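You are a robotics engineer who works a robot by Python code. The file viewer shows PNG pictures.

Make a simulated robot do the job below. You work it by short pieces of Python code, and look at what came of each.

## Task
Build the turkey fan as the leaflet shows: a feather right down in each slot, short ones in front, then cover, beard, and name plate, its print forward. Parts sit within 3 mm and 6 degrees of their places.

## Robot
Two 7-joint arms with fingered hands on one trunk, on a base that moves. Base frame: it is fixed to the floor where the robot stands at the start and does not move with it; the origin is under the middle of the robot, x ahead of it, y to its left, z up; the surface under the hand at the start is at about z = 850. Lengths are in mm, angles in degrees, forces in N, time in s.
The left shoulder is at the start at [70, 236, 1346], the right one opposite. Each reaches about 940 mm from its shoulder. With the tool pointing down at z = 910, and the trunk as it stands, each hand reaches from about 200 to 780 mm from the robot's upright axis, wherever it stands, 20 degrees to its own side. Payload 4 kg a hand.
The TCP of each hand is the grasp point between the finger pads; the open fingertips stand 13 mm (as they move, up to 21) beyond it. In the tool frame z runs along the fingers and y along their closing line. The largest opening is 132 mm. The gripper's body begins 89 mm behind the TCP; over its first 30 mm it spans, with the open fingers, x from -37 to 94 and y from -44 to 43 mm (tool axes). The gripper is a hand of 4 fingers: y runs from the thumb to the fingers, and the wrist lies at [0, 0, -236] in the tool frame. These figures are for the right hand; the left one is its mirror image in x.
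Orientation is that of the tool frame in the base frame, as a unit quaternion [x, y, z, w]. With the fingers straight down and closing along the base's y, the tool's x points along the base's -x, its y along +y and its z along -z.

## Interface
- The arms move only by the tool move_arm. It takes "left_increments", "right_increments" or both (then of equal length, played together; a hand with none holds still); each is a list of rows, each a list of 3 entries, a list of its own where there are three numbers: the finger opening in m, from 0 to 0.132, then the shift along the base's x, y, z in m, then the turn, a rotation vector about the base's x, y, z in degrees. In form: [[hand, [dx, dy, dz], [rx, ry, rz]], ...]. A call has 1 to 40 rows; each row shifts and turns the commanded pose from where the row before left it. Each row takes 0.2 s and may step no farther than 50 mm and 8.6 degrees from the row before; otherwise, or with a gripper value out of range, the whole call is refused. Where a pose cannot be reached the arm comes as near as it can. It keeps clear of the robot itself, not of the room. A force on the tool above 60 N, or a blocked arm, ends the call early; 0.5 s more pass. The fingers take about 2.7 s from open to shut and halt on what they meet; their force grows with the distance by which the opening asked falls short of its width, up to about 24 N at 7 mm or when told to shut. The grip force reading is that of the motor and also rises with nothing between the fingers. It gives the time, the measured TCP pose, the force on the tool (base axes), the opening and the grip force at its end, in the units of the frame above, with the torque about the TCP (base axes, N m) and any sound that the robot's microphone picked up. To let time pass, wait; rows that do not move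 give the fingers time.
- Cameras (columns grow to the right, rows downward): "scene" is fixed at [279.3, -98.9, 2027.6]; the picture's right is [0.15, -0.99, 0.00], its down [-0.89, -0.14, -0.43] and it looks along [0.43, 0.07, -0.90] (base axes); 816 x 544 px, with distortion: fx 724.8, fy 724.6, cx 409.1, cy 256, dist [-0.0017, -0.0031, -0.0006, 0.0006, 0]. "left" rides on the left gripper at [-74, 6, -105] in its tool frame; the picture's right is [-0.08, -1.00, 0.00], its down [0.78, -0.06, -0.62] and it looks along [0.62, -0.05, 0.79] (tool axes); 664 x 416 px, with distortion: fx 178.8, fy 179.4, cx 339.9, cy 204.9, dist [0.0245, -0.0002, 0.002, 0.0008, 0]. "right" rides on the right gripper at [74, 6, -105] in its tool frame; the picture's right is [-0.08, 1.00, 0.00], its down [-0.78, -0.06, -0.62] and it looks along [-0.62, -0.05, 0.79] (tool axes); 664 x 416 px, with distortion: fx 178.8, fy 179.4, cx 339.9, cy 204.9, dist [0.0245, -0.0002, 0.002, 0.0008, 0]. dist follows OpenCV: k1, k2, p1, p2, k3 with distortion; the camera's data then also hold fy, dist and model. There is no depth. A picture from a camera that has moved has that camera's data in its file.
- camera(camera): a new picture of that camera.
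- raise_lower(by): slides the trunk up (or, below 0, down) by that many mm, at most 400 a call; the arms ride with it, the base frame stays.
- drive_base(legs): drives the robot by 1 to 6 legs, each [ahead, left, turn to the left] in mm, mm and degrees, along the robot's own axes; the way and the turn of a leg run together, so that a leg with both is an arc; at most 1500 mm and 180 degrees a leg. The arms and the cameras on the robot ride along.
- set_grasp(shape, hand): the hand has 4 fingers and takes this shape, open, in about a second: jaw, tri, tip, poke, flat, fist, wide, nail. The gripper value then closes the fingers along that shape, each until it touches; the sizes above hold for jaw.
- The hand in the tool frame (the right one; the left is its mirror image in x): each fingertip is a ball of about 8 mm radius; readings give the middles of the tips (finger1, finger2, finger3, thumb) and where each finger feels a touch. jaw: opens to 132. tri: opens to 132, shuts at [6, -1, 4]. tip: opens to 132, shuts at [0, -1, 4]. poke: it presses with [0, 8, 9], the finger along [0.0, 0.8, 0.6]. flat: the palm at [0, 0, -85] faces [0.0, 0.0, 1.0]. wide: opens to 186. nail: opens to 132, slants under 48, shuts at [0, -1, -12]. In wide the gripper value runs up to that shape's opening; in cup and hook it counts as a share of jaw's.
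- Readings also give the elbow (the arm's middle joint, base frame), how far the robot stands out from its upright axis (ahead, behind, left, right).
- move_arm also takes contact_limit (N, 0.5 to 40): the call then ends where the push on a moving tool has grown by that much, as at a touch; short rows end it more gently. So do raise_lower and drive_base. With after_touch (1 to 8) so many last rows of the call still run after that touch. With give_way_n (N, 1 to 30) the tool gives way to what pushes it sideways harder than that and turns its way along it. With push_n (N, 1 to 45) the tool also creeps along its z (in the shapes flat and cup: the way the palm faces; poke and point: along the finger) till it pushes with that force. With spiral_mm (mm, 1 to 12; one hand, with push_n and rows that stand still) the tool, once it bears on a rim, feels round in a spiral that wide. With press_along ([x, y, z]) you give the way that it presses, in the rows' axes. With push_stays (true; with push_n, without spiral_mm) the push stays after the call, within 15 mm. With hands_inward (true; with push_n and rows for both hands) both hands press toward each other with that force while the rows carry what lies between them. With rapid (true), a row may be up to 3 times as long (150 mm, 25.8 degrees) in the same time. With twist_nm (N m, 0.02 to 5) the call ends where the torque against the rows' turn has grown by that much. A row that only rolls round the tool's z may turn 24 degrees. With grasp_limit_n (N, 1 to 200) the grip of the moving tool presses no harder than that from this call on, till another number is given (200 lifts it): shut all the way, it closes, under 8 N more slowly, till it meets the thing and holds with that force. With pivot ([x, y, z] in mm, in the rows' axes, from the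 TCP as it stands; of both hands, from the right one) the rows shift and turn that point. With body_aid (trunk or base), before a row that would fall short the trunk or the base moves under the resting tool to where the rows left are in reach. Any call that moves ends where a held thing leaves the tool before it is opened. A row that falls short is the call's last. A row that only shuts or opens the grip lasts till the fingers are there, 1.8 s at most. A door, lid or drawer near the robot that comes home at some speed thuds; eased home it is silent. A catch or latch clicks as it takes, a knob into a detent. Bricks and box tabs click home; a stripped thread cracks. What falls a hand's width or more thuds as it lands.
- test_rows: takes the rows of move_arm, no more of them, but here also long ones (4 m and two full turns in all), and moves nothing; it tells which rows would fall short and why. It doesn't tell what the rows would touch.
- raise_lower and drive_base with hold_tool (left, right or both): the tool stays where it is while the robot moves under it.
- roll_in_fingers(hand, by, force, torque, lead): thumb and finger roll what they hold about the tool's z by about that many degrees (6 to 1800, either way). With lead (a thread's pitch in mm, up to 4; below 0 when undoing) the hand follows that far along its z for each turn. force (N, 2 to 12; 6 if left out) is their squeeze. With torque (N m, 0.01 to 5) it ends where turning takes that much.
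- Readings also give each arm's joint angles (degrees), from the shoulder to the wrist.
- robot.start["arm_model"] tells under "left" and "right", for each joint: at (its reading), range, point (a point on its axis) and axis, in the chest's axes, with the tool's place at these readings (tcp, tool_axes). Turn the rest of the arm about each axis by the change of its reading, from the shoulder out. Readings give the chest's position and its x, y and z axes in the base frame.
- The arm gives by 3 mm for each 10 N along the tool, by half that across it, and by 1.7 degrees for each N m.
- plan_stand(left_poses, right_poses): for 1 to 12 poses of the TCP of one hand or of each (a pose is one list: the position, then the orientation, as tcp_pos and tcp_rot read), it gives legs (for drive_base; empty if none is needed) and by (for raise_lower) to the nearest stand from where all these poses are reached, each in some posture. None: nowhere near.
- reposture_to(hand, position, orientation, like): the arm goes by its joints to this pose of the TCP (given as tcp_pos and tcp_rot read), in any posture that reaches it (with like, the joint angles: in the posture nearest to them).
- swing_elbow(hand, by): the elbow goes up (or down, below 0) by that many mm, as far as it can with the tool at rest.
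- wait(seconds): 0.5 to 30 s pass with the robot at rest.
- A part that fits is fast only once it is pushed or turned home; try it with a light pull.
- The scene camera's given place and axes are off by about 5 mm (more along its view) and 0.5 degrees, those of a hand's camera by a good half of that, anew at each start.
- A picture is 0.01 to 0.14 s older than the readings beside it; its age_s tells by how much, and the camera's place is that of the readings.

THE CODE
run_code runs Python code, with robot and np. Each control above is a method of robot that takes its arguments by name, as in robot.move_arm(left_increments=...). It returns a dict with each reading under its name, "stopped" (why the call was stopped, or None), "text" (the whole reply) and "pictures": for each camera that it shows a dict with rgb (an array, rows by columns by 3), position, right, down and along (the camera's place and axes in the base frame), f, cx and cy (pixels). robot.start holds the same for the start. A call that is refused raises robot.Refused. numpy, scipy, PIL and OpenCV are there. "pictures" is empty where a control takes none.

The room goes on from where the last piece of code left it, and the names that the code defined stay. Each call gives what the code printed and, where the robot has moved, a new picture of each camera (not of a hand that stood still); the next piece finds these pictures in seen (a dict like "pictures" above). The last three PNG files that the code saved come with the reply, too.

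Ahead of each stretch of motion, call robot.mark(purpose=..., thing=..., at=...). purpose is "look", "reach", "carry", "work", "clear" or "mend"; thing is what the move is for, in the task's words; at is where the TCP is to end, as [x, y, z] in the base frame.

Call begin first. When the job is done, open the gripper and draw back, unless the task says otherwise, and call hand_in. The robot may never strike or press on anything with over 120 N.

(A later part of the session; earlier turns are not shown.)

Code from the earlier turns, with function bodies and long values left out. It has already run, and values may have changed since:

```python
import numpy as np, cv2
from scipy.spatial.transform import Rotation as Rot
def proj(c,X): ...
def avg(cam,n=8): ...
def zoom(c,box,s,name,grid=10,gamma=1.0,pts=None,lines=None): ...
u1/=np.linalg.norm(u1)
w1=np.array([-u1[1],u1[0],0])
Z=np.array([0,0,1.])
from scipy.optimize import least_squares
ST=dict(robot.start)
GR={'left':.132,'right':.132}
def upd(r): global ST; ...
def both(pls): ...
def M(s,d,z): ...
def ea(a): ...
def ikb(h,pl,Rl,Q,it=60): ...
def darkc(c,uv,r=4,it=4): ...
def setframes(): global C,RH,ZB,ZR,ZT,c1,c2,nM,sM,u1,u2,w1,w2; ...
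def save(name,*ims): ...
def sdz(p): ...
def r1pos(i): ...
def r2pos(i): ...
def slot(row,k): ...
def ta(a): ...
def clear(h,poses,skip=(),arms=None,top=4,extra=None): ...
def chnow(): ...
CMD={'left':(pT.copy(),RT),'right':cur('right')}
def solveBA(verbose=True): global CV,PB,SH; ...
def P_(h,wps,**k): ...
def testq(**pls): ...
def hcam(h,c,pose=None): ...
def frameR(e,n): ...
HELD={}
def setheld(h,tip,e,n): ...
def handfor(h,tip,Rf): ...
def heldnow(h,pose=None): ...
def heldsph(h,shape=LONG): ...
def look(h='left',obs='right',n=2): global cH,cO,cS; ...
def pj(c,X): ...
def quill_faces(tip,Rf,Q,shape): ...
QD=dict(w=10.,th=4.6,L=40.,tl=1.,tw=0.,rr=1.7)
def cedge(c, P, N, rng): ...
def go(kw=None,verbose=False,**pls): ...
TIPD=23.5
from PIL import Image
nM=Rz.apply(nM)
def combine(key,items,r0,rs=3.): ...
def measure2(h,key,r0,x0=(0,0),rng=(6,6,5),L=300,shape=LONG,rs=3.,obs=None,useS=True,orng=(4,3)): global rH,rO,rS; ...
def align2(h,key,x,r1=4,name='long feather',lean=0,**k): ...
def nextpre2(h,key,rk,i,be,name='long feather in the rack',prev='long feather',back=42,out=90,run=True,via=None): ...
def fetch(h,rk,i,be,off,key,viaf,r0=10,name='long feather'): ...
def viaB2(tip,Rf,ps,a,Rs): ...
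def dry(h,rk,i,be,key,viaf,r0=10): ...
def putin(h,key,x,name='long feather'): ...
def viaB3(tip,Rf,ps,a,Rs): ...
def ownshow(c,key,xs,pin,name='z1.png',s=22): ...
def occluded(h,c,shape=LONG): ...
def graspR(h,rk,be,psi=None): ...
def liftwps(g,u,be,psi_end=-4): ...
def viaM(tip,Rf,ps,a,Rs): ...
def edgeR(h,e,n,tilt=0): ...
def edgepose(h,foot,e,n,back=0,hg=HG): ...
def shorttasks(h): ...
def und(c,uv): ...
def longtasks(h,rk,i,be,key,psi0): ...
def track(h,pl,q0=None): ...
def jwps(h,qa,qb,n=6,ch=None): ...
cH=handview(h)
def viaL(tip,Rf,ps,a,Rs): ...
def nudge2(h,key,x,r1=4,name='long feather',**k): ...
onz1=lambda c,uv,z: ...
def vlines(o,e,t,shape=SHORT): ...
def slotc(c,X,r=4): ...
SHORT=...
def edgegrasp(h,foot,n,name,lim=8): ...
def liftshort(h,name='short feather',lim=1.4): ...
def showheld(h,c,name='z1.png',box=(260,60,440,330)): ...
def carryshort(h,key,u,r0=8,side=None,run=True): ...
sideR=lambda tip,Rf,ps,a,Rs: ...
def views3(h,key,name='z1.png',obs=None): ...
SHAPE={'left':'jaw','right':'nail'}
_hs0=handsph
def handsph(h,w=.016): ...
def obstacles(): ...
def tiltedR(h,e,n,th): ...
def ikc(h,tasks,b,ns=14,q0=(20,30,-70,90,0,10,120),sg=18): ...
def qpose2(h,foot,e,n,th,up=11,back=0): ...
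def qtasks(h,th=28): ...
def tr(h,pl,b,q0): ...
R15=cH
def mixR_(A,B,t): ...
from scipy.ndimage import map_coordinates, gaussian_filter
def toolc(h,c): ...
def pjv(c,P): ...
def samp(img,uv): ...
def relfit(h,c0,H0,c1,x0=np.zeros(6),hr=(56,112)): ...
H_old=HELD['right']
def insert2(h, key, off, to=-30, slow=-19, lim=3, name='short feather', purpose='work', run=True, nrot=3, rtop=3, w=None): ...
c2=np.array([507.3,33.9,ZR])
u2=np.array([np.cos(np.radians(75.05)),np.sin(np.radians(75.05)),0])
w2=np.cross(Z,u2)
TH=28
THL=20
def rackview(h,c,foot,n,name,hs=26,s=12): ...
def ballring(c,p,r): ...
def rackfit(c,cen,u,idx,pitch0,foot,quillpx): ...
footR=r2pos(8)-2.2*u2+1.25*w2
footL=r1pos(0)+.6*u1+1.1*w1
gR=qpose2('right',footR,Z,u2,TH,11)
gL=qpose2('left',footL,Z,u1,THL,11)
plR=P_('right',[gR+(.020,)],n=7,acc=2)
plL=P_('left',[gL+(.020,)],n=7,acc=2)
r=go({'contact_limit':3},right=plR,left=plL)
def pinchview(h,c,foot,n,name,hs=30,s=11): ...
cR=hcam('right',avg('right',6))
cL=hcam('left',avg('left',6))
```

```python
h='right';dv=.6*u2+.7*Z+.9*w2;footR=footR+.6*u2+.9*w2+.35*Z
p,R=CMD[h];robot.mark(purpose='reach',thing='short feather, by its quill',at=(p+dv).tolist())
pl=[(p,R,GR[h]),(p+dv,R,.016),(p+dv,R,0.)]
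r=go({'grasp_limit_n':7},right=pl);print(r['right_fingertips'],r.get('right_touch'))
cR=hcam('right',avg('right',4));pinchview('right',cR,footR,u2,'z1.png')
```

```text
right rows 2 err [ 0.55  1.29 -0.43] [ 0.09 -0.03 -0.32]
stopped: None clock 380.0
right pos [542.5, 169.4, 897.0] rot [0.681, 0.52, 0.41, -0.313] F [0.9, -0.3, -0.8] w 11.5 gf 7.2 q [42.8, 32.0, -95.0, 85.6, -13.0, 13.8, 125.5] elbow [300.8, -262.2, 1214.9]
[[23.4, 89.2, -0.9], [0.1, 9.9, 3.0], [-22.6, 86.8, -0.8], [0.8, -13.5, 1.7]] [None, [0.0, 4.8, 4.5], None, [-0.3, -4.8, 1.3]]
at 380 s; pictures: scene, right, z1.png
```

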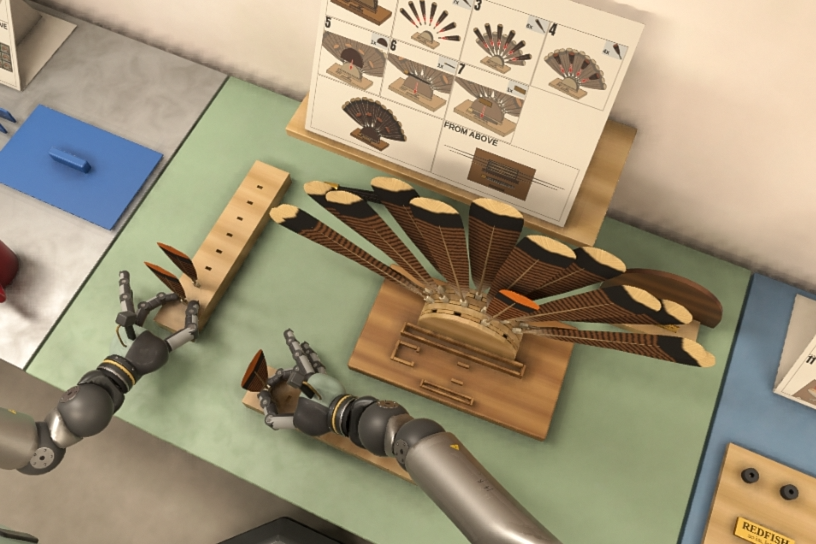

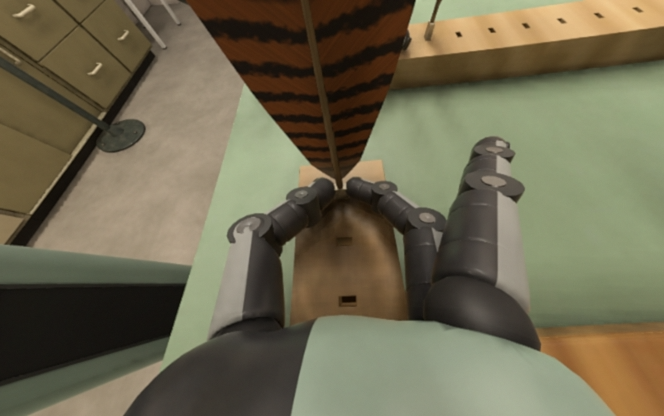

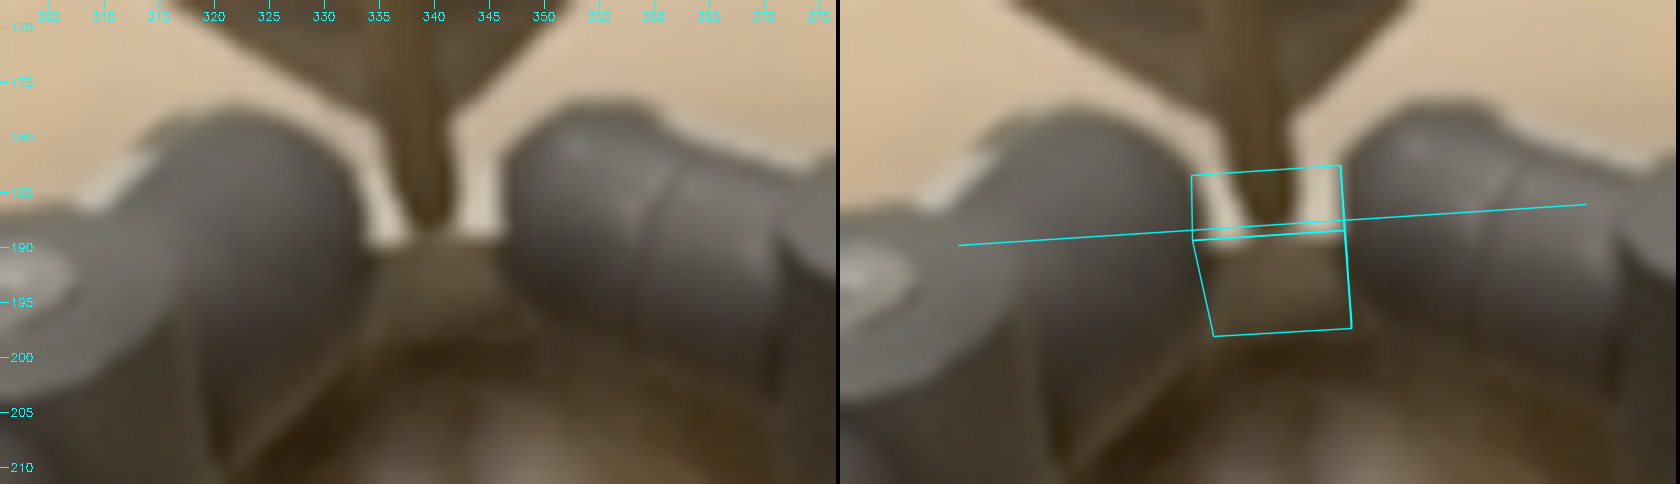

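```python
R16=cR
setheld('right',footR-Z*25.5-u2*.4,Z,u2);HR0=HELD['right'];print(HR0[0])
r=liftshort('right');print(r['right_fingertips'])
cR=hcam('right',avg('right',4));showheld('right',cR,'z2.png',box=(230,0,450,260))
def relfit2(h,c0,H0,c1,x0=np.zeros(6),hr=(56,100)): return relfit(h,c0,H0,c1,x0,hr)
Hn=relfit2('right',R16,HR0,cR)
```

```text
[-32.72  -1.    21.25]
right rows 8 err [ 1.05  1.29 -1.03] [ 0.09 -0.03 -0.32]
stopped: None clock 382.0
right pos [543.0, 169.4, 927.4] rot [0.681, 0.52, 0.41, -0.313] F [1.5, 1.1, -0.3] w 10.1 gf 7.5 q [44.3, 34.6, -93.4, 91.7, -15.0, 10.8, 127.4] elbow [297.4, -275.0, 1224.4]
touch [None, [0.6, 4.5, 4.2], None, [0.1, -5.5, 2.9]]
[[23.4, 89.2, -0.9], [0.1, 9.9, 3.0], [-23.1, 78.3, 3.9], [0.2, -12.8, 3.1]]
rel [-0.16 -0.17  0.15  3.17 -0.46  0.6 ] rms 0.12038977202438725
at 382 s; pictures: scene, right, z2.png
```

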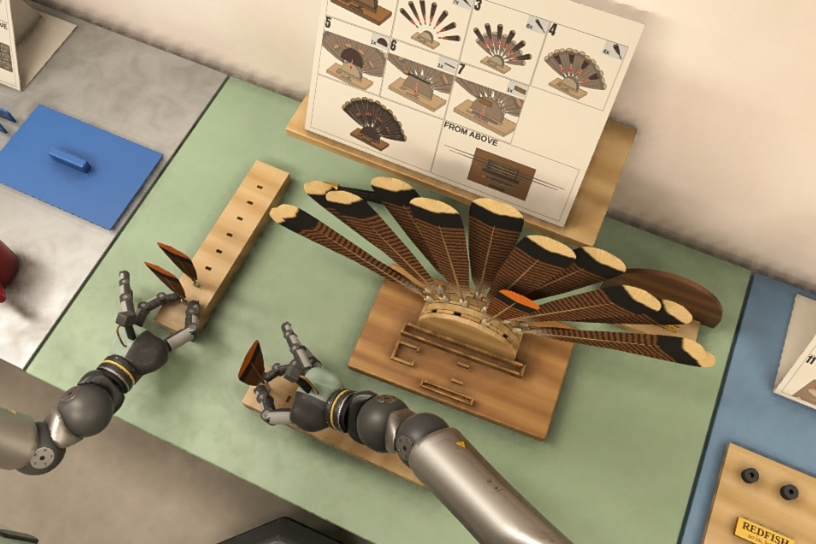

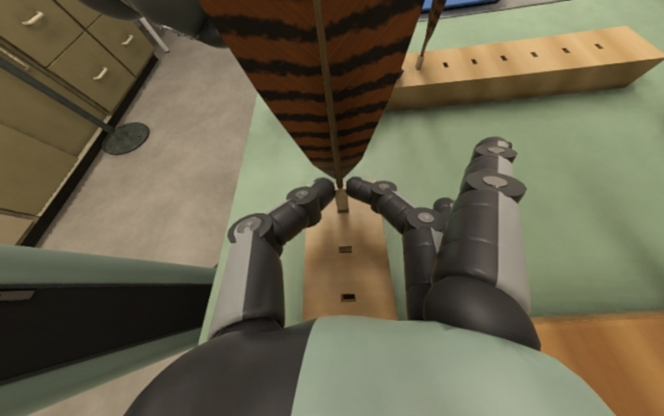

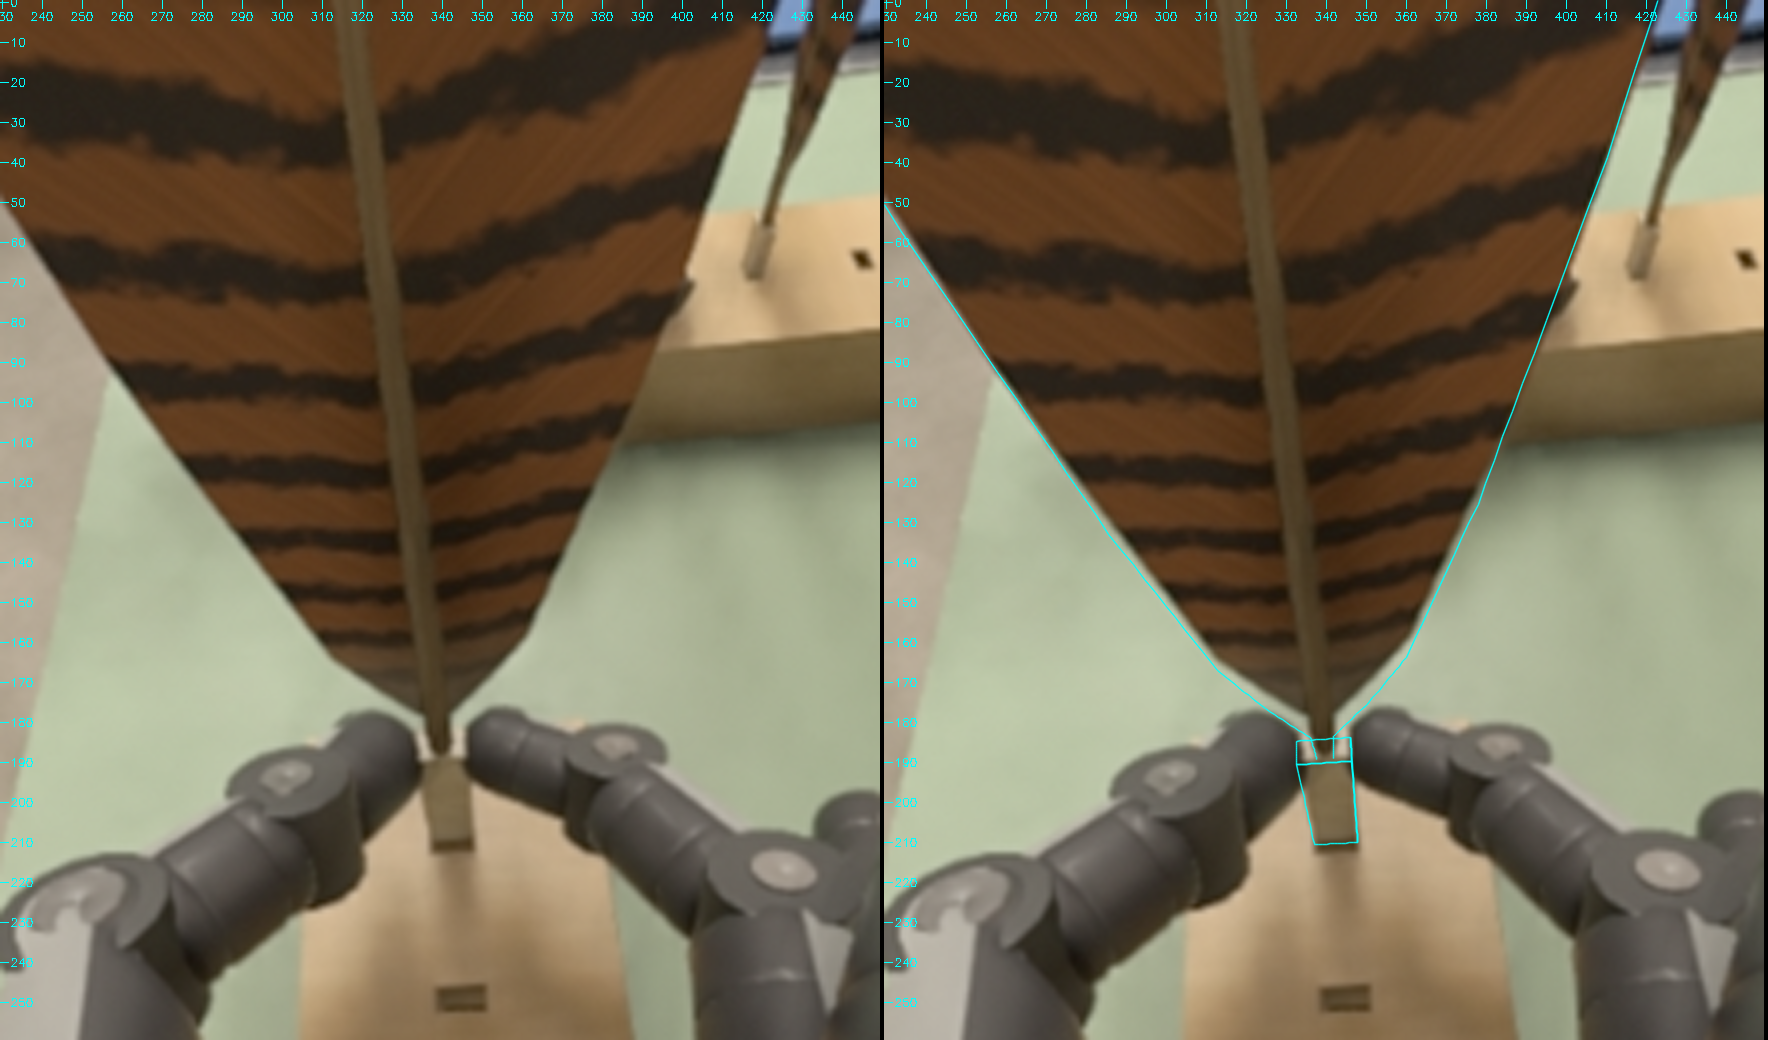

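```python
def absfit(h,c1,H1,hr=(56,100),pri=None):
    t0,R0=H_old;a0=toolc('right',R15);a1=toolc(h,c1)
    L=np.array([[0,w,hh] for hh in np.arange(hr[0],hr[1],.5) for w in np.arange(-30,30,.7) if 2.5<abs(w)<np.interp(hh-TIPD,*SHORT.T)-2.5])
    piv=np.array([0,0,35.]);t1,R1=H1
    def pose(x): R=R1*Rot.from_rotvec(np.radians(x[3:6]));return t1+R1.apply(piv+x[:3])-R.apply(piv),R
    best=None
    for fl in(1,-1):
        x=np.zeros(6)
        for sg in(3,1.5,.8):
            f=lambda c:gaussian_filter(np.log(c['f32'][...,0]+5),sg)-gaussian_filter(np.log(c['f32'][...,0]+5),10)
            I0=samp(f(R15),pjv(a0,t0+R0.apply(L*[1,fl,1])));F1=f(c1);I0=(I0-I0.mean())/I0.std()
            def res(x):
                t,R=pose(x);I=samp(F1,pjv(a1,t+R.apply(L)));return (I-I.mean())/I.std()-I0
            s=least_squares(res,x,jac='3-point',loss='soft_l1');x=s.x
        e=res(x).std();print('flip',fl,'n,t,e shift',x[:3].round(2),'rot',x[3:].round(2),'rms',round(e,3))
        if best is None or e<best[0]:best=(e,pose(x))
    return best[1]
Ha=absfit('right',cR,Hn);print(Hn[0],Ha[0])
```

```text
flip 1 n,t,e shift [ 0.9  -1.16 -2.53] rot [-2.33  1.63 -0.44] rms 0.47
flip -1 n,t,e shift [ 2.35 -1.09 -8.43] rot [-2.67  6.93 -1.01] rms 0.512
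[-33.01  -2.4   21.12] [-35.29   0.09  22.32]
at 382 s; pictures: none, as the robot has not moved
```

```python
def outl(hh,sd): return np.array([0,sd*np.interp(hh,*SHORT.T),hh+TIPD+1.5])
def vanefit(h,cams,H1,pose=None,show='z1.png',pri=(1,1,1,3,3,4)):
    p,R=pose or CMD[h];t1,R1=H1;piv=np.array([0,0,36.5])
    def H(x): Rr=R1*Rot.from_rotvec(np.radians(x[3:6]));return t1+R1.apply(piv+x[:3])-Rr.apply(piv),Rr
    def Wd(x,l): t,Rr=H(x);return p+R.apply(t+Rr.apply(l))
    x=np.zeros(7)
    segs=[(outl(a_,sd),outl(a_+5,sd)) for sd in(1,-1) for a_ in list(range(43,130,7))]+[(outl(a_,sd),outl(b_,sd)) for sd in(1,-1) for a_,b_ in((136,141),(143,147.5),(148.5,151))]
    for rng in(3,2,1.5):
        ms=[]
        for ci,c in enumerate(cams):
            for la,lb in segs:
                Pw=Wd(x,np.array([la,lb]));
                if ((Pw-c['position'])@c['along']).min()<20:continue
                A_,B_=pjv(c,Pw)
                if np.linalg.norm(B_-A_)<1:continue
                T_=(B_-A_)/np.linalg.norm(B_-A_);N=np.array([-T_[1],T_[0]]);sc=c['f']/np.linalg.norm(Pw[0]-c['position']);m=cedge(c,np.linspace(A_,B_,7),N,max(1.3,rng*sc))
                if m and m[1]>6:ms.append((ci,(la+lb)/2,(A_+B_)/2+N*m[0],N,1/max(.4,sc*.4)))
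        def f(x):
            r=np.array([w*(pjv(cams[ci],Wd(x,l*[1,1+x[6]/100,1]))[0]-q)@N for ci,l,q,N,w in ms]);return np.r_[r/(1+(r/1.5)**2)**.4,x[:6]/pri,x[6]/1.5]
        s=least_squares(f,x);x=s.x
    print('n',[sum(m[0]==i for m in ms) for i in range(len(cams))],'x',x.round(2),'sd',np.sqrt(np.diag(np.linalg.inv(s.jac.T@s.jac))).round(2),'rms',s.fun.std().round(2))
    if show:
        ims=[]
        for c in cams:
            L=Wd(x,np.array([outl(a_,1) for a_ in SHORT[:,0]]+[outl(a_,-1) for a_ in SHORT[::-1,0]]));L=L[(L-c['position'])@c['along']>15];uv=pjv(c,L);Hh,Ww=c['rgb'].shape[:2]
            b=(max(0,int(uv[:,0].min())-10),max(0,int(uv[:,1].min())-10),min(Ww,int(uv[:,0].max())+10),min(Hh,int(uv[:,1].max())+30));sc=max(2,int(600/max(b[2]-b[0],b[3]-b[1])))
            zoom(c,b,sc,show,0,gamma=.7,lines=[uv]);ims.append(np.array(Image.open(show)))
        save(show,*ims)
    return H(x)
s=avg('scene',4);cS=dict(CV['S'],rgb=s['rgb'],f32=s['f32']);cL=hcam('left',avg('left',4))
Ho=vanefit('right',[cR],HR0,show=None);print(Ho[0])
Ho=vanefit('right',[cR,cS],HR0);print(Ho[0],np.degrees((HR0[1].inv()*Hn[1]).as_rotvec()))
```

```text
n [17] x [ 1.28  0.08  0.83  0.3  -1.33  0.23 -0.02] sd [0.68 0.52 0.89 0.4  0.7  3.57 1.47] rms 0.56
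[-30.99  -1.27  22.73]
n [17, 32] x [ 1.01 -0.36  1.18  0.44 -0.12  3.7   1.9 ] sd [0.44 0.34 0.7  0.25 0.25 0.55 0.59] rms 0.79
[-31.18  -0.92  21.64] [2.02 0.46 2.51]
at 382 s; pictures: z1.png
```

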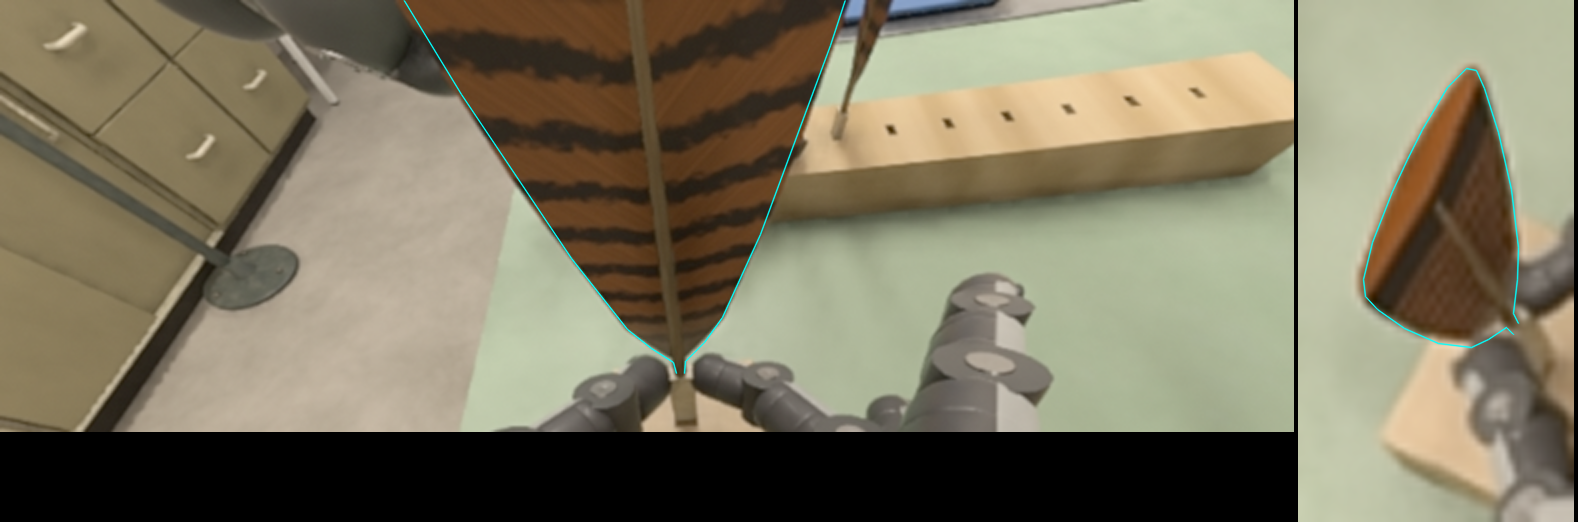

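```python
def rotheld(H,rv,dp=(0,0,0)):
    piv=np.array([0,0,36.5]);Rr=H[1]*Rot.from_rotvec(np.radians(rv));return H[0]+H[1].apply(piv+dp)-Rr.apply(piv),Rr
HELD['right']=rotheld(HR0,[.4,-.1,3.3]);REF={'right':(cR,HELD['right'])}
def handsph(h,w=.016):
    S=_hs0(h,w)
    if SHAPE[h]=='jaw':return S
    S=S.copy()
    for j,x in((0,-23),(2,23)):
        ch=np.array([[100,-10,8],[90,-28,9],[68,-58,11],[30,-92,13]]) if w>.0105 else np.array([[86,1,8],[82,-22,9],[64,-55,11],[30,-92,13]]);k=0
        for a,b in zip(ch[:-1],ch[1:]):
            for t in np.linspace(0,1,5):q=a+(b-a)*t;S[j*15+k]=[x,q[0],q[1],q[2]];k+=1
    return S
INR2=[]
h='right';key=('f',-1.5);ps,a=slot(*key);Rs=frameR(ea(a),nM);tip,Rf=heldnow(h);print(sdz(tip),sdz(ps))
via=[(tip+Z*26-u2*10,Rf),(M(130,-185,965),mixR_(Rf,Rs,.4)),(M(-30,-135,985),mixR_(Rf,Rs,.85)),(ps+ea(a)*26-nM*42,Rs),(ps+ea(a)*19-nM*3,Rs),(ps+ea(a)*6,Rs)]
W=[handfor(h,*x) for x in via]
pl=P_(h,W,v=[16,38,38,30,18,10],w=7,blend=[14,60,60,22,20,7],acc=1.5)
print(len(pl));A=track(h,pl);clear(h,[(p,R,.010) for p,R,_ in pl],extra=heldsph(h,SHORT),top=10,arms=A)
clear(h,[(p,R,.010) for p,R,_ in pl[3:-6]],extra=heldsph(h,SHORT),top=10,arms=A[3:-6])
print(testq(right=pl))
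fin=[handfor(h,ps+ea(a)*r_,Rs)+(.01,) for r_ in(6,-5,-15,-25)];A=track(h,pl+fin);clear(h,fin,arms=A[-4:],top=8)
```

```text
[ 266.79 -236.    889.57] [-59.58 -35.86 954.64]
22
right track margins [45, 45, 44, 41, 38, 34, 30, 26, 21, 17, 12, 8, 3, -4, -17, -16, -4, 2, 6, 10, 13, 15] end q [ -7.  19.   5.  96. -29. -14. 157.]
right clear [('hub', 5.0, 21, 131), ('rack2', 6.8, 0, 131), ('m-1.5', 7.5, 21, 45), ('m-2.5', 9.4, 21, 15), ('f-0.5', 14.7, 21, 52), ('b-2', 25.3, 21, 45), ('b-3', 25.6, 21, 30), ('base', 31.2, 21, 0), ('b-1', 33.2, 21, 45), ('ribs', 33.8, 21, 0)]
right clear [('rack2', 36.8, 0, 131), ('hub', 49.4, 7, 30), ('ribs', 55.6, 9, 0), ('base', 57.7, 12, 0), ('f-0.5', 57.9, 8, 30), ('table', 69.7, 0, 131), ('m-2.5', 71.0, 12, 30), ('m-0.5', 76.1, 8, 30), ('m0.5', 76.2, 7, 30), ('m-1.5', 76.8, 9, 30)]
['every row is in reach']
True
right track margins [45, 45, 44, 41, 38, 34, 30, 26, 21, 17, 12, 8, 3, -4, -17, -16, -4, 2, 6, 10, 13, 15, 16, 19, 21, 23] end q [ -6.  12.   8.  93. -30. -14. 149.]
right clear [('hub', 3.7, 3, 45), ('ribs', 4.4, 3, 0), ('m-1.5', 7.3, 1, 45), ('m-2.5', 9.1, 2, 15), ('base', 9.1, 3, 0), ('f-0.5', 10.7, 3, 52), ('b-2', 25.2, 1, 45), ('b-3', 25.6, 0, 30)]
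at 382 s; pictures: scene
```

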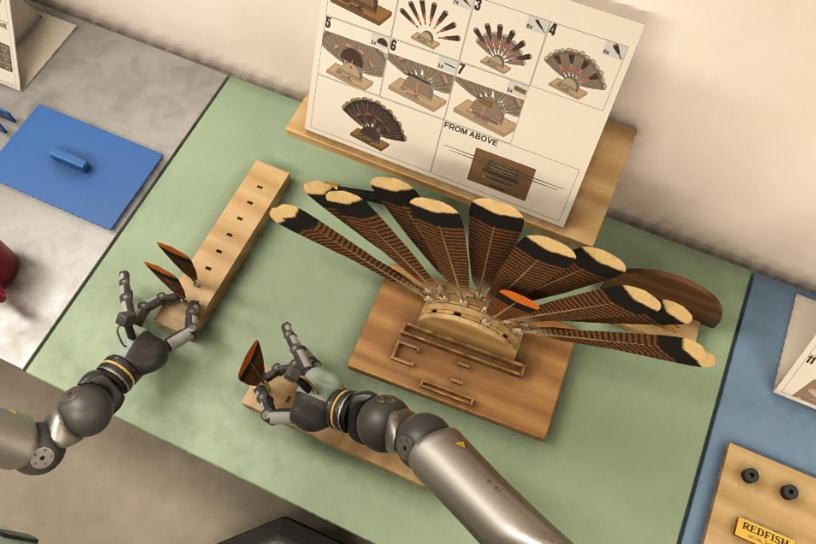

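```python
def Rya(fy,fa,Rf,a):
    R0=frameR(Z,nM);return Rot.from_rotvec(-nM*np.radians(a*fa))*mixR_(Rf,R0,fy) if False else Rot.from_rotvec((frameR(ea(a),nM)*R0.inv()).as_rotvec()*fa)*mixR_(Rf,R0,fy)
for (f1,f2,d3,f3) in[((.45,.15),(.9,.6),-112,.92),((.5,.1),(.95,.5),-105,.88),((.35,.1),(.75,.55),-110,.9)]:
    via=[(tip+Z*26-u2*10,Rf),(M(130,-170,962),Rya(*f1,Rf,a)),(M(-25,d3,975),Rya(*f2,Rf,a)),(ps+ea(a)*24-nM*36,Rya(1,f3,Rf,a)),(ps+ea(a)*17-nM*3,Rs),(ps+ea(a)*6,Rs)]
    W=[handfor(h,*x) for x in via]
    pl=P_(h,W,v=[16,38,38,30,18,10],w=7,blend=[14,60,50,22,18,7],acc=1.5)
    A=track(h,pl);clear(h,[(p,R,.010) for p,R,_ in pl[2:-4]],extra=heldsph(h,SHORT),top=5,arms=A[2:-4])
```

```text
right track margins [45, 45, 44, 42, 40, 38, 36, 34, 32, 30, 26, 22, 18, 13, 8, 2, -16, -16, 0, 4, 8, 11] end q [ -7.  23.   0.  96. -25. -12. 161.]
right clear [('rack2', 24.0, 0, 131), ('hub', 34.8, 15, 131), ('f-0.5', 41.4, 15, 45), ('m-1.5', 47.5, 15, 45), ('m-2.5', 48.8, 15, 15)]
right track margins [45, 45, 44, 42, 40, 38, 35, 32, 31, 29, 29, 26, 22, 18, 13, 6, -7, -19, -3, 3, 7, 11] end q [ -7.  24.  -0.  96. -24. -12. 161.]
right clear [('rack2', 24.4, 0, 131), ('hub', 34.7, 15, 131), ('f-0.5', 39.8, 15, 45), ('m-1.5', 48.0, 15, 45), ('m-2.5', 49.2, 15, 30)]
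right track margins [45, 45, 44, 42, 40, 38, 36, 33, 30, 26, 22, 17, 13, 8, 3, -6, -13, -7, 1, 5, 9, 12] end q [ -7.  23.   1.  96. -25. -12. 160.]
right clear [('rack2', 23.6, 0, 131), ('hub', 33.3, 15, 131), ('f-0.5', 34.5, 9, 30), ('m-2.5', 44.7, 14, 30), ('m-1.5', 45.3, 15, 45)]
at 382 s; pictures: none, as the robot has not moved
```

```python
for (f1,f2,v3,f3,b3) in[((.4,.1),(.8,.5),(-15,-92,985),.88,22),((.35,.1),(.7,.5),(-10,-95,990),.9,20)]:
    via=[(tip+Z*26-u2*10,Rf),(M(135,-160,962),Rya(*f1,Rf,a)),(M(*v3),Rya(*f2,Rf,a)),(ps+ea(a)*24-nM*b3,Rya(.97,f3,Rf,a)),(ps+ea(a)*15-nM*2,Rs),(ps+ea(a)*6,Rs)]
    W=[handfor(h,*x) for x in via]
    pl=P_(h,W,v=[16,38,36,26,16,10],w=7,blend=[14,60,40,16,12,6],acc=1.5)
    A=track(h,pl);clear(h,[(p,R,.010) for p,R,_ in pl[2:-4]],extra=heldsph(h,SHORT),top=5,arms=A[2:-4]);clear(h,[(p,R,.010) for p,R,_ in pl[-4:]],extra=heldsph(h,SHORT),top=5)
    if f1[0]==.4:plA=pl
print(robot.test_rows(**both({'right':plA}))['text'])
```

```text
right track margins [45, 45, 44, 42, 40, 38, 36, 34, 31, 27, 24, 19, 15, 10, 5, -2, -13, -6, 1, 6, 9] end q [ -7.  26.  -2.  96. -22. -12. 163.]
right clear [('rack2', 23.9, 0, 131), ('f-0.5', 26.0, 9, 30), ('hub', 26.3, 14, 131), ('m-2.5', 28.2, 14, 30), ('m-1.5', 37.3, 11, 30)]
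right clear [('hub', 5.0, 3, 131), ('m-1.5', 7.5, 3, 45), ('m-2.5', 9.4, 3, 15), ('f-0.5', 14.7, 3, 52), ('b-2', 25.3, 3, 45)]
right track margins [45, 45, 44, 42, 40, 38, 35, 33, 29, 25, 21, 16, 11, 6, 2, -7, -9, -3, 2, 6, 10] end q [ -7.  25.  -2.  96. -23. -12. 162.]
right clear [('f-0.5', 15.4, 9, 30), ('m-2.5', 23.4, 13, 30), ('rack2', 23.6, 0, 131), ('hub', 25.4, 14, 131), ('m-1.5', 28.1, 11, 30)]
right clear [('hub', 5.0, 3, 131), ('m-1.5', 7.5, 3, 45), ('m-2.5', 9.4, 3, 15), ('f-0.5', 14.7, 3, 52), ('b-2', 25.3, 3, 45)]
every row is in reach
right fingertips at the last pose, as now bent (base frame): [[648.0, -297.0, 938.0], [662.0, -225.0, 977.0], [640.0, -255.0, 916.0], [666.0, -209.0, 993.0]]
at 382 s; pictures: scene
```

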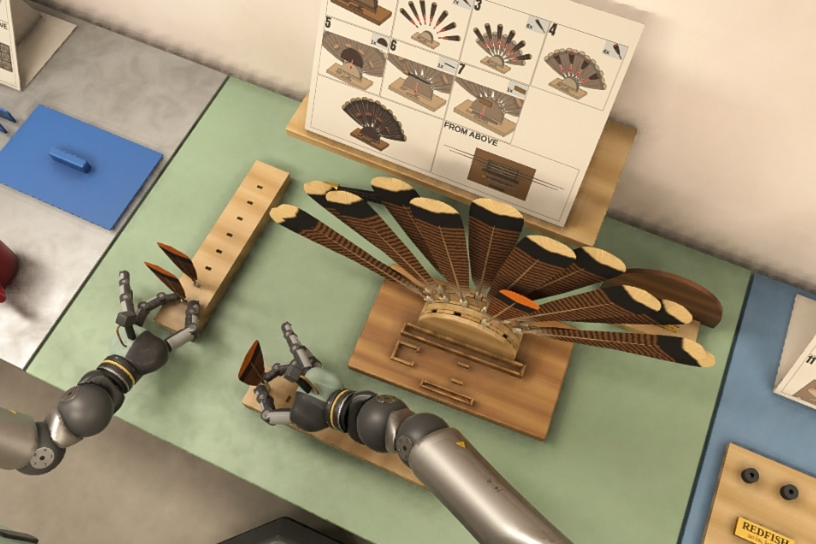

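```python
q=np.array(ST['right_joint angles']);c_,Rch=chnow()
for p,R,_ in plA:
    Q,e,mg,P=ikb(h,np.array([Rch.T@(p-c_)]),np.array([Rch.T@R.as_matrix()]),np.array([q],float),it=12);q=Q[0];print(q.round(),round(e[0],1))
```

```text
[ 44.  35. -93.  91. -16.  11. 127.] 0.0
[ 45.  35. -93.  92. -16.  11. 127.] 0.0
[ 45.  37. -92.  95. -17.  10. 128.] 0.0
[ 44.  41. -90.  99. -15.   8. 130.] 0.0
[ 41.  45. -88. 102. -11.   5. 132.] 0.0
[ 38.  48. -86. 105.  -7.   2. 134.] 0.0
[ 36.  51. -84. 107.  -3.  -1. 136.] 0.0
[ 33.  54. -82. 109.   1.  -3. 138.] 0.0
[ 30.  56. -80. 110.   5.  -5. 141.] 0.0
[ 28.  57. -78. 111.   9.  -7. 145.] 0.0
[ 25.  59. -76. 111.  13.  -8. 148.] 0.0
[ 23.  60. -73. 111.  16.  -9. 153.] 0.0
[ 21.  61. -71. 111.  18. -10. 157.] 0.0
[ 18.  62. -67. 110.  20. -12. 162.] 0.0
[ 15.  62. -63. 109.  19. -12. 167.] 0.0
[ 10.  60. -55. 107.  17. -12. 172.] 2.3
[  1.  55. -39. 105.   9. -10. 172.] 13.2
[ -7.  46. -21. 102.  -4. -10. 172.] 6.1
[ -7.  37. -12.  99. -13. -10. 171.] 0.0
[ -7.  30.  -6.  97. -19. -11. 166.] 0.0
[ -7.  26.  -2.  96. -22. -12. 163.] 0.0
at 382 s; pictures: none, as the robot has not moved
```

```python
via=[(tip+Z*26-u2*10,Rf),(M(135,-160,962),Rya(.4,.1,Rf,a)),(M(-15,-96,985),Rya(.8,.5,Rf,a)),(ps+ea(a)*24-nM*26,Rya(.97,.88,Rf,a)),(ps+ea(a)*15-nM*2,Rs),(ps+ea(a)*6,Rs)]
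W=[handfor(h,*x) for x in via]
pl=P_(h,W,v=[16,38,34,20,12,9],w=6.5,blend=[14,60,40,16,12,6],acc=1.5)
if testq(right=pl):
    robot.mark(purpose='carry',thing='short feather, over its front-row slot',at=pl[-1][0].tolist());r=go(right=pl);print(r['right_touch'],r['right_fingertips'])
    look('right',None,5)
    HELD[h]=relfit2(h,*REF[h],cH);tip,Rf=heldnow(h);print([round((tip-ps)@v,2) for v in(ta(a),nM,ea(a))],np.degrees((Rs.inv()*Rf).as_rotvec()))
    views3('right',key,'z1.png')
```

```text
['every row is in reach']
right rows 22 err [ 1.82  1.56 -2.34] [-0.15  0.12 -0.18]
stopped: None clock 387.5
right pos [661.3, -218.1, 983.8] rot [0.774, -0.299, 0.497, -0.255] F [0.9, -0.7, 0.5] w 8.4 gf 7.5 q [-5.7, 34.2, -12.2, 97.3, -13.1, -10.4, 169.9] elbow [89.4, -237.4, 1152.5]
[None, [0.1, 3.8, 3.5], None, [0.3, -5.6, 3.0]] [[23.6, 77.3, 4.1], [0.1, 9.9, 3.0], [-23.3, 77.1, 4.0], [0.2, -12.8, 3.1]]
rel [ 0.57 -0.35  1.37 -2.64  0.99  0.4 ] rms 0.5548247255333028
[np.float64(-0.32), np.float64(2.07), np.float64(5.86)] [-0.94 -0.95 -2.51]
at 387 s; pictures: scene, right, z1.png
```

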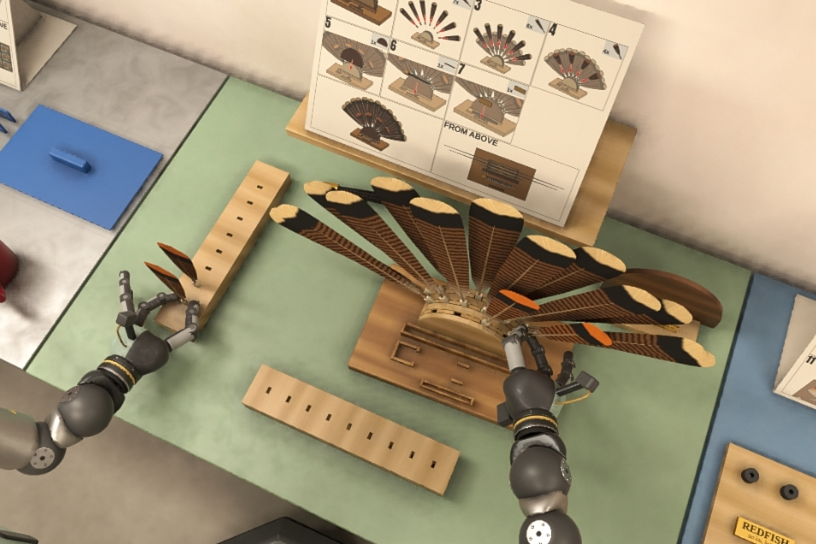

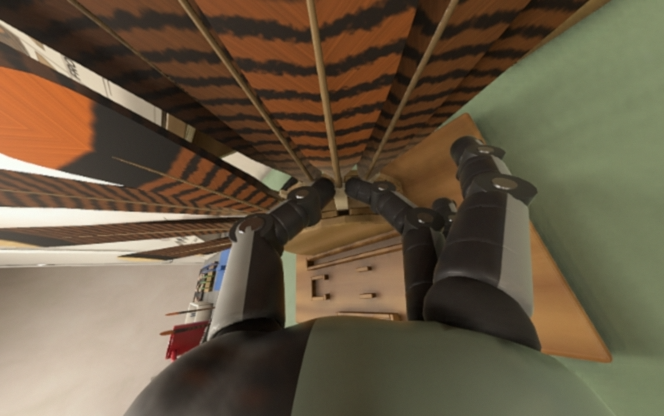

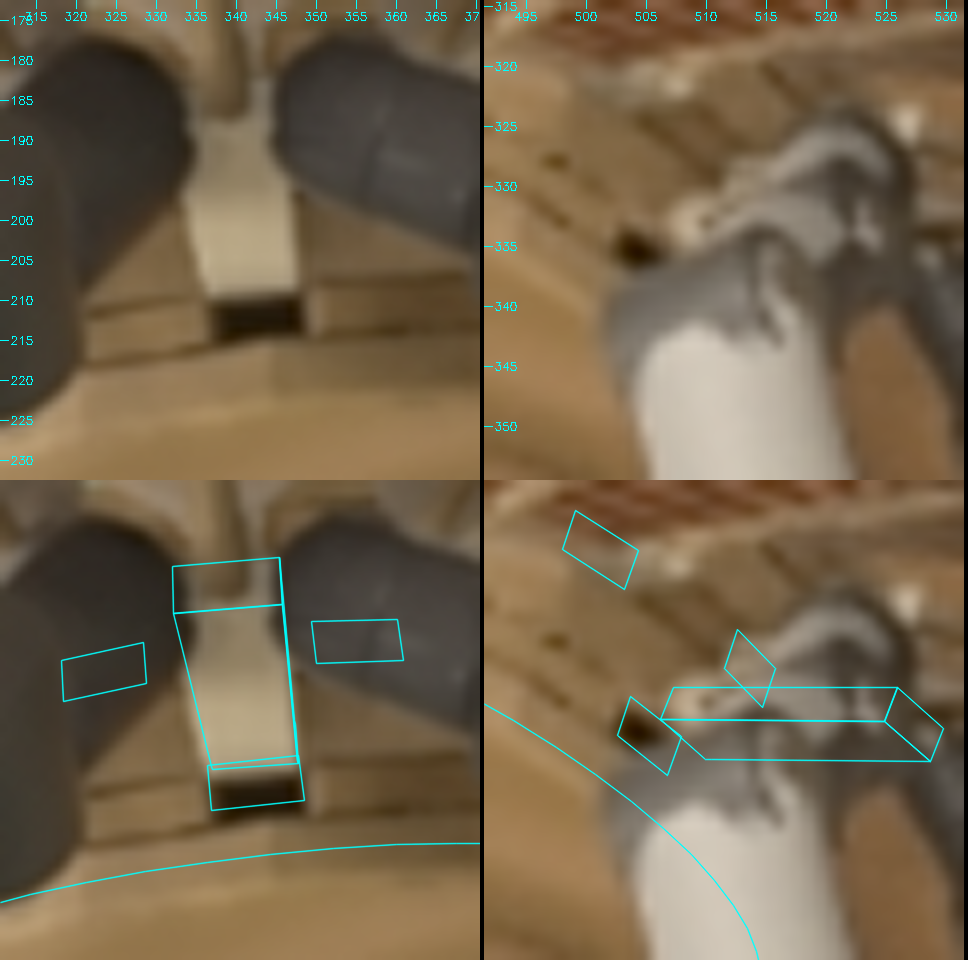

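```python
HELD[h]=(HELD[h][0],mixR_(REF[h][1][1],HELD[h][1],.4))
r=insert2('right',key,(.5,-.4,.4),nrot=1,rtop=3)
look('right',None,4);views3('right',key,'z1.png')
```

```text
right track margins [6, 10, 12, 14, 16, 18, 19, 21, 22, 23, 23, 24, 24, 25] end q [ -6.  10.  10.  92. -34. -14. 147.]
right clear [('hub', 3.5, 13, 45), ('ribs', 4.1, 13, 0), ('m-1.5', 7.5, 0, 45), ('base', 8.1, 13, 0), ('m-2.5', 9.4, 0, 15), ('f-0.5', 12.8, 13, 52)]
right rows 17 err [ 0.59 -5.07  5.8 ] [-0.24  0.38 -0.23]
stopped: stopped in row 13 (right hand): the force on the tool changed by as much as was asked; the commanded pose now lies on the row's line, as far along as the tool got clock 390.6
right pos [663.9, -200.0, 965.7] rot [0.775, -0.293, 0.496, -0.261] F [-0.9, -1.1, 0.9] w 10.2 gf 7.7 q [-6.8, 20.8, -1.2, 93.6, -23.3, -10.7, 157.1] elbow [97.2, -174.4, 1119.0]
tip r by arm -22.5 by cmd -22.5 [None, [-0.1, 4.7, 4.7], [-29.2, 77.0, 6.9], [-0.4, -6.3, 3.7]] 10.2
at 391 s; pictures: scene, right, z1.png
```

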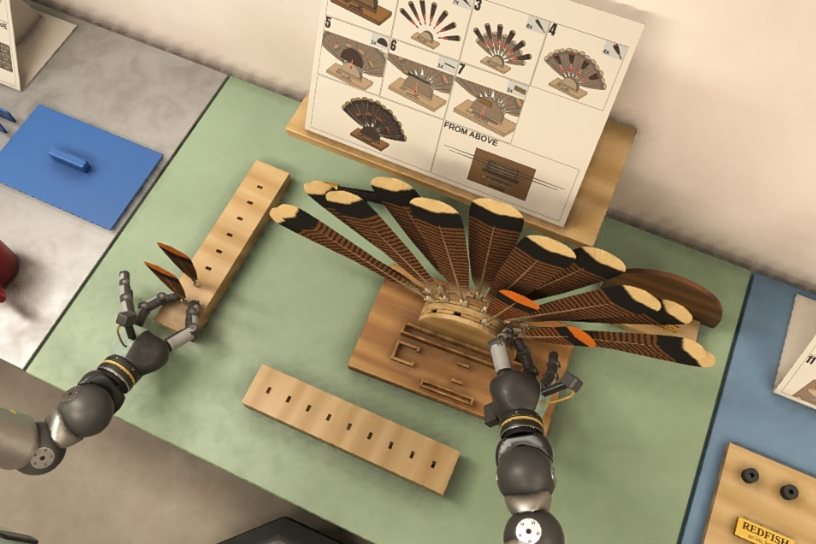

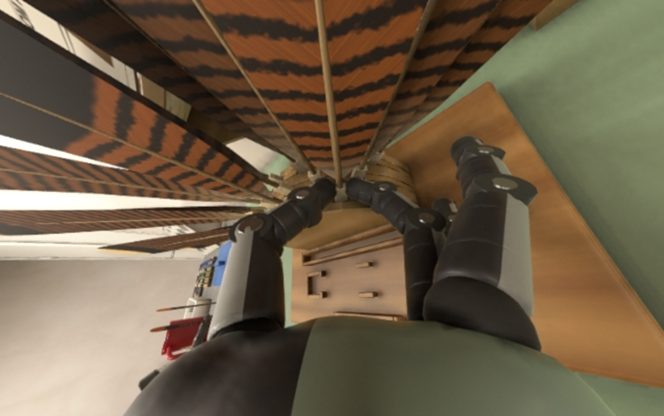

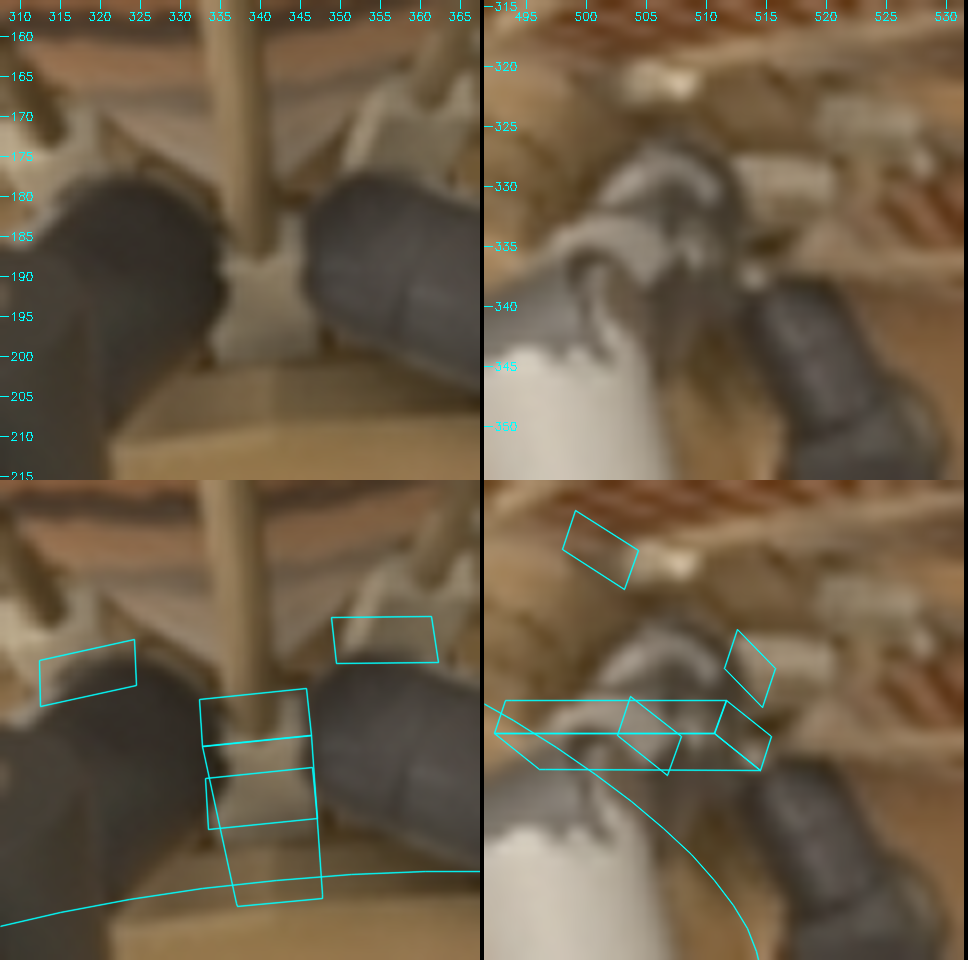

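```python
p,R=CMD[h];print(sdz(p+R.apply([-29.2,77,6.9])),sdz(p+R.apply([-23.3,77.1,4])),ST['right_fingertips'])
tip,Rf=heldnow(h);pin=p+R.apply([0,-1,3.5])
for an,ar,ty in[(0,0,0),(3,0,0),(3,3,0),(3,-3,0),(2.5,0,8),(3,0,6),(3,3,6)]:
    Rr=Rot.from_rotvec(-nM*np.radians(an))*Rot.from_rotvec(ea(a)*np.radians(ar))*Rot.from_rotvec(ta(a)*np.radians(ty));R2=Rr*R;p2=pin+Rr.apply(p-pin)-ea(a)*4.5
    print(an,ar,ty,'ball',sdz(p2+R2.apply([-23.3,77.1,4])),'upper',sdz(p2+R2.apply([23.3,77.1,4])),'z.e',round(np.degrees(np.arcsin(-R2.apply([0,0,1])@ea(a))),1))
```

```text
[-106.35  -51.64  890.99] [-111.02  -51.37  895.6 ] [[23.6, 77.3, 4.1], [0.1, 9.9, 3.0], [-23.3, 77.1, 4.0], [0.2, -12.8, 3.1]]
0 0 0 ball [-107.87  -51.37  892.39] upper [-137.15  -29.16  921.04] z.e 28.5
3 0 0 ball [-111.43  -51.37  894.63] upper [-139.18  -29.16  924.77] z.e 28.3
3 3 0 ball [-111.89  -47.29  894.22] upper [-138.76  -25.07  925.13] z.e 28.5
3 -3 0 ball [-110.81  -55.42  895.18] upper [-139.42  -33.28  924.55] z.e 28.2
2.5 0 8 ball [-112.26  -54.11  895.82] upper [-137.94  -26.42  923.12] z.e 36.3
3 0 6 ball [-112.46  -53.46  895.79] upper [-138.52  -27.09  924.03] z.e 34.3
3 3 6 ball [-113.    -49.37  895.31] upper [-138.03  -23.    924.46] z.e 34.5
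at 391 s; pictures: none, as the robot has not moved
```

```python
pv=ps-ea(a)*10
def tp_(f,dr):
    R1=Rot.from_rotvec(ta(a)*np.radians(3.5*f));p1=pin+R1.apply(p-pin);R2=Rot.from_rotvec(-nM*np.radians(3.2*f))
    return (pv+R2.apply(p1-pv)-ea(a)*dr,R2*R1*R,0.)
pl=[(p,R,0.),tp_(.5,.5),tp_(1,1.5)]+[tp_(1,d_) for d_ in(2.7,3.9,5,6,7,8)]
robot.mark(purpose='work',thing='short feather, right down in its slot',at=pl[5][0].tolist())
p0=p.copy();r=go({'contact_limit':3},right=pl);print(r['right_touch'],r['right_fingertips'],(CMD[h][0]+CMD[h][1].apply([0,-1,3.5])-pin)@ea(a))
look('right',None,4);views3('right',key,'z1.png')
```

```text
right rows 8 err [ 0.93 -1.65  1.85] [ 0.05 -0.1  -0.39]
stopped: stopped in row 7 (right hand): the force on the tool changed by as much as was asked; the commanded pose now lies on the row's line, as far along as the tool got clock 392.6
right pos [664.6, -195.4, 962.6] rot [0.797, -0.274, 0.478, -0.248] F [-0.1, -1.3, -0.1] w 10.7 gf 7.5 q [-5.6, 22.2, -2.2, 94.2, -25.2, -14.1, 156.8] elbow [104.2, -182.6, 1120.5]
[None, [-0.2, 5.4, 3.9], [-28.2, 76.0, 8.3], [0.3, -5.4, 3.3]] [[23.6, 77.3, 4.1], [0.1, 10.5, 4.5], [-22.2, 78.5, 3.7], [0.3, -13.1, 1.5]] -5.698247117823926
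at 393 s; pictures: scene, right, z1.png
```

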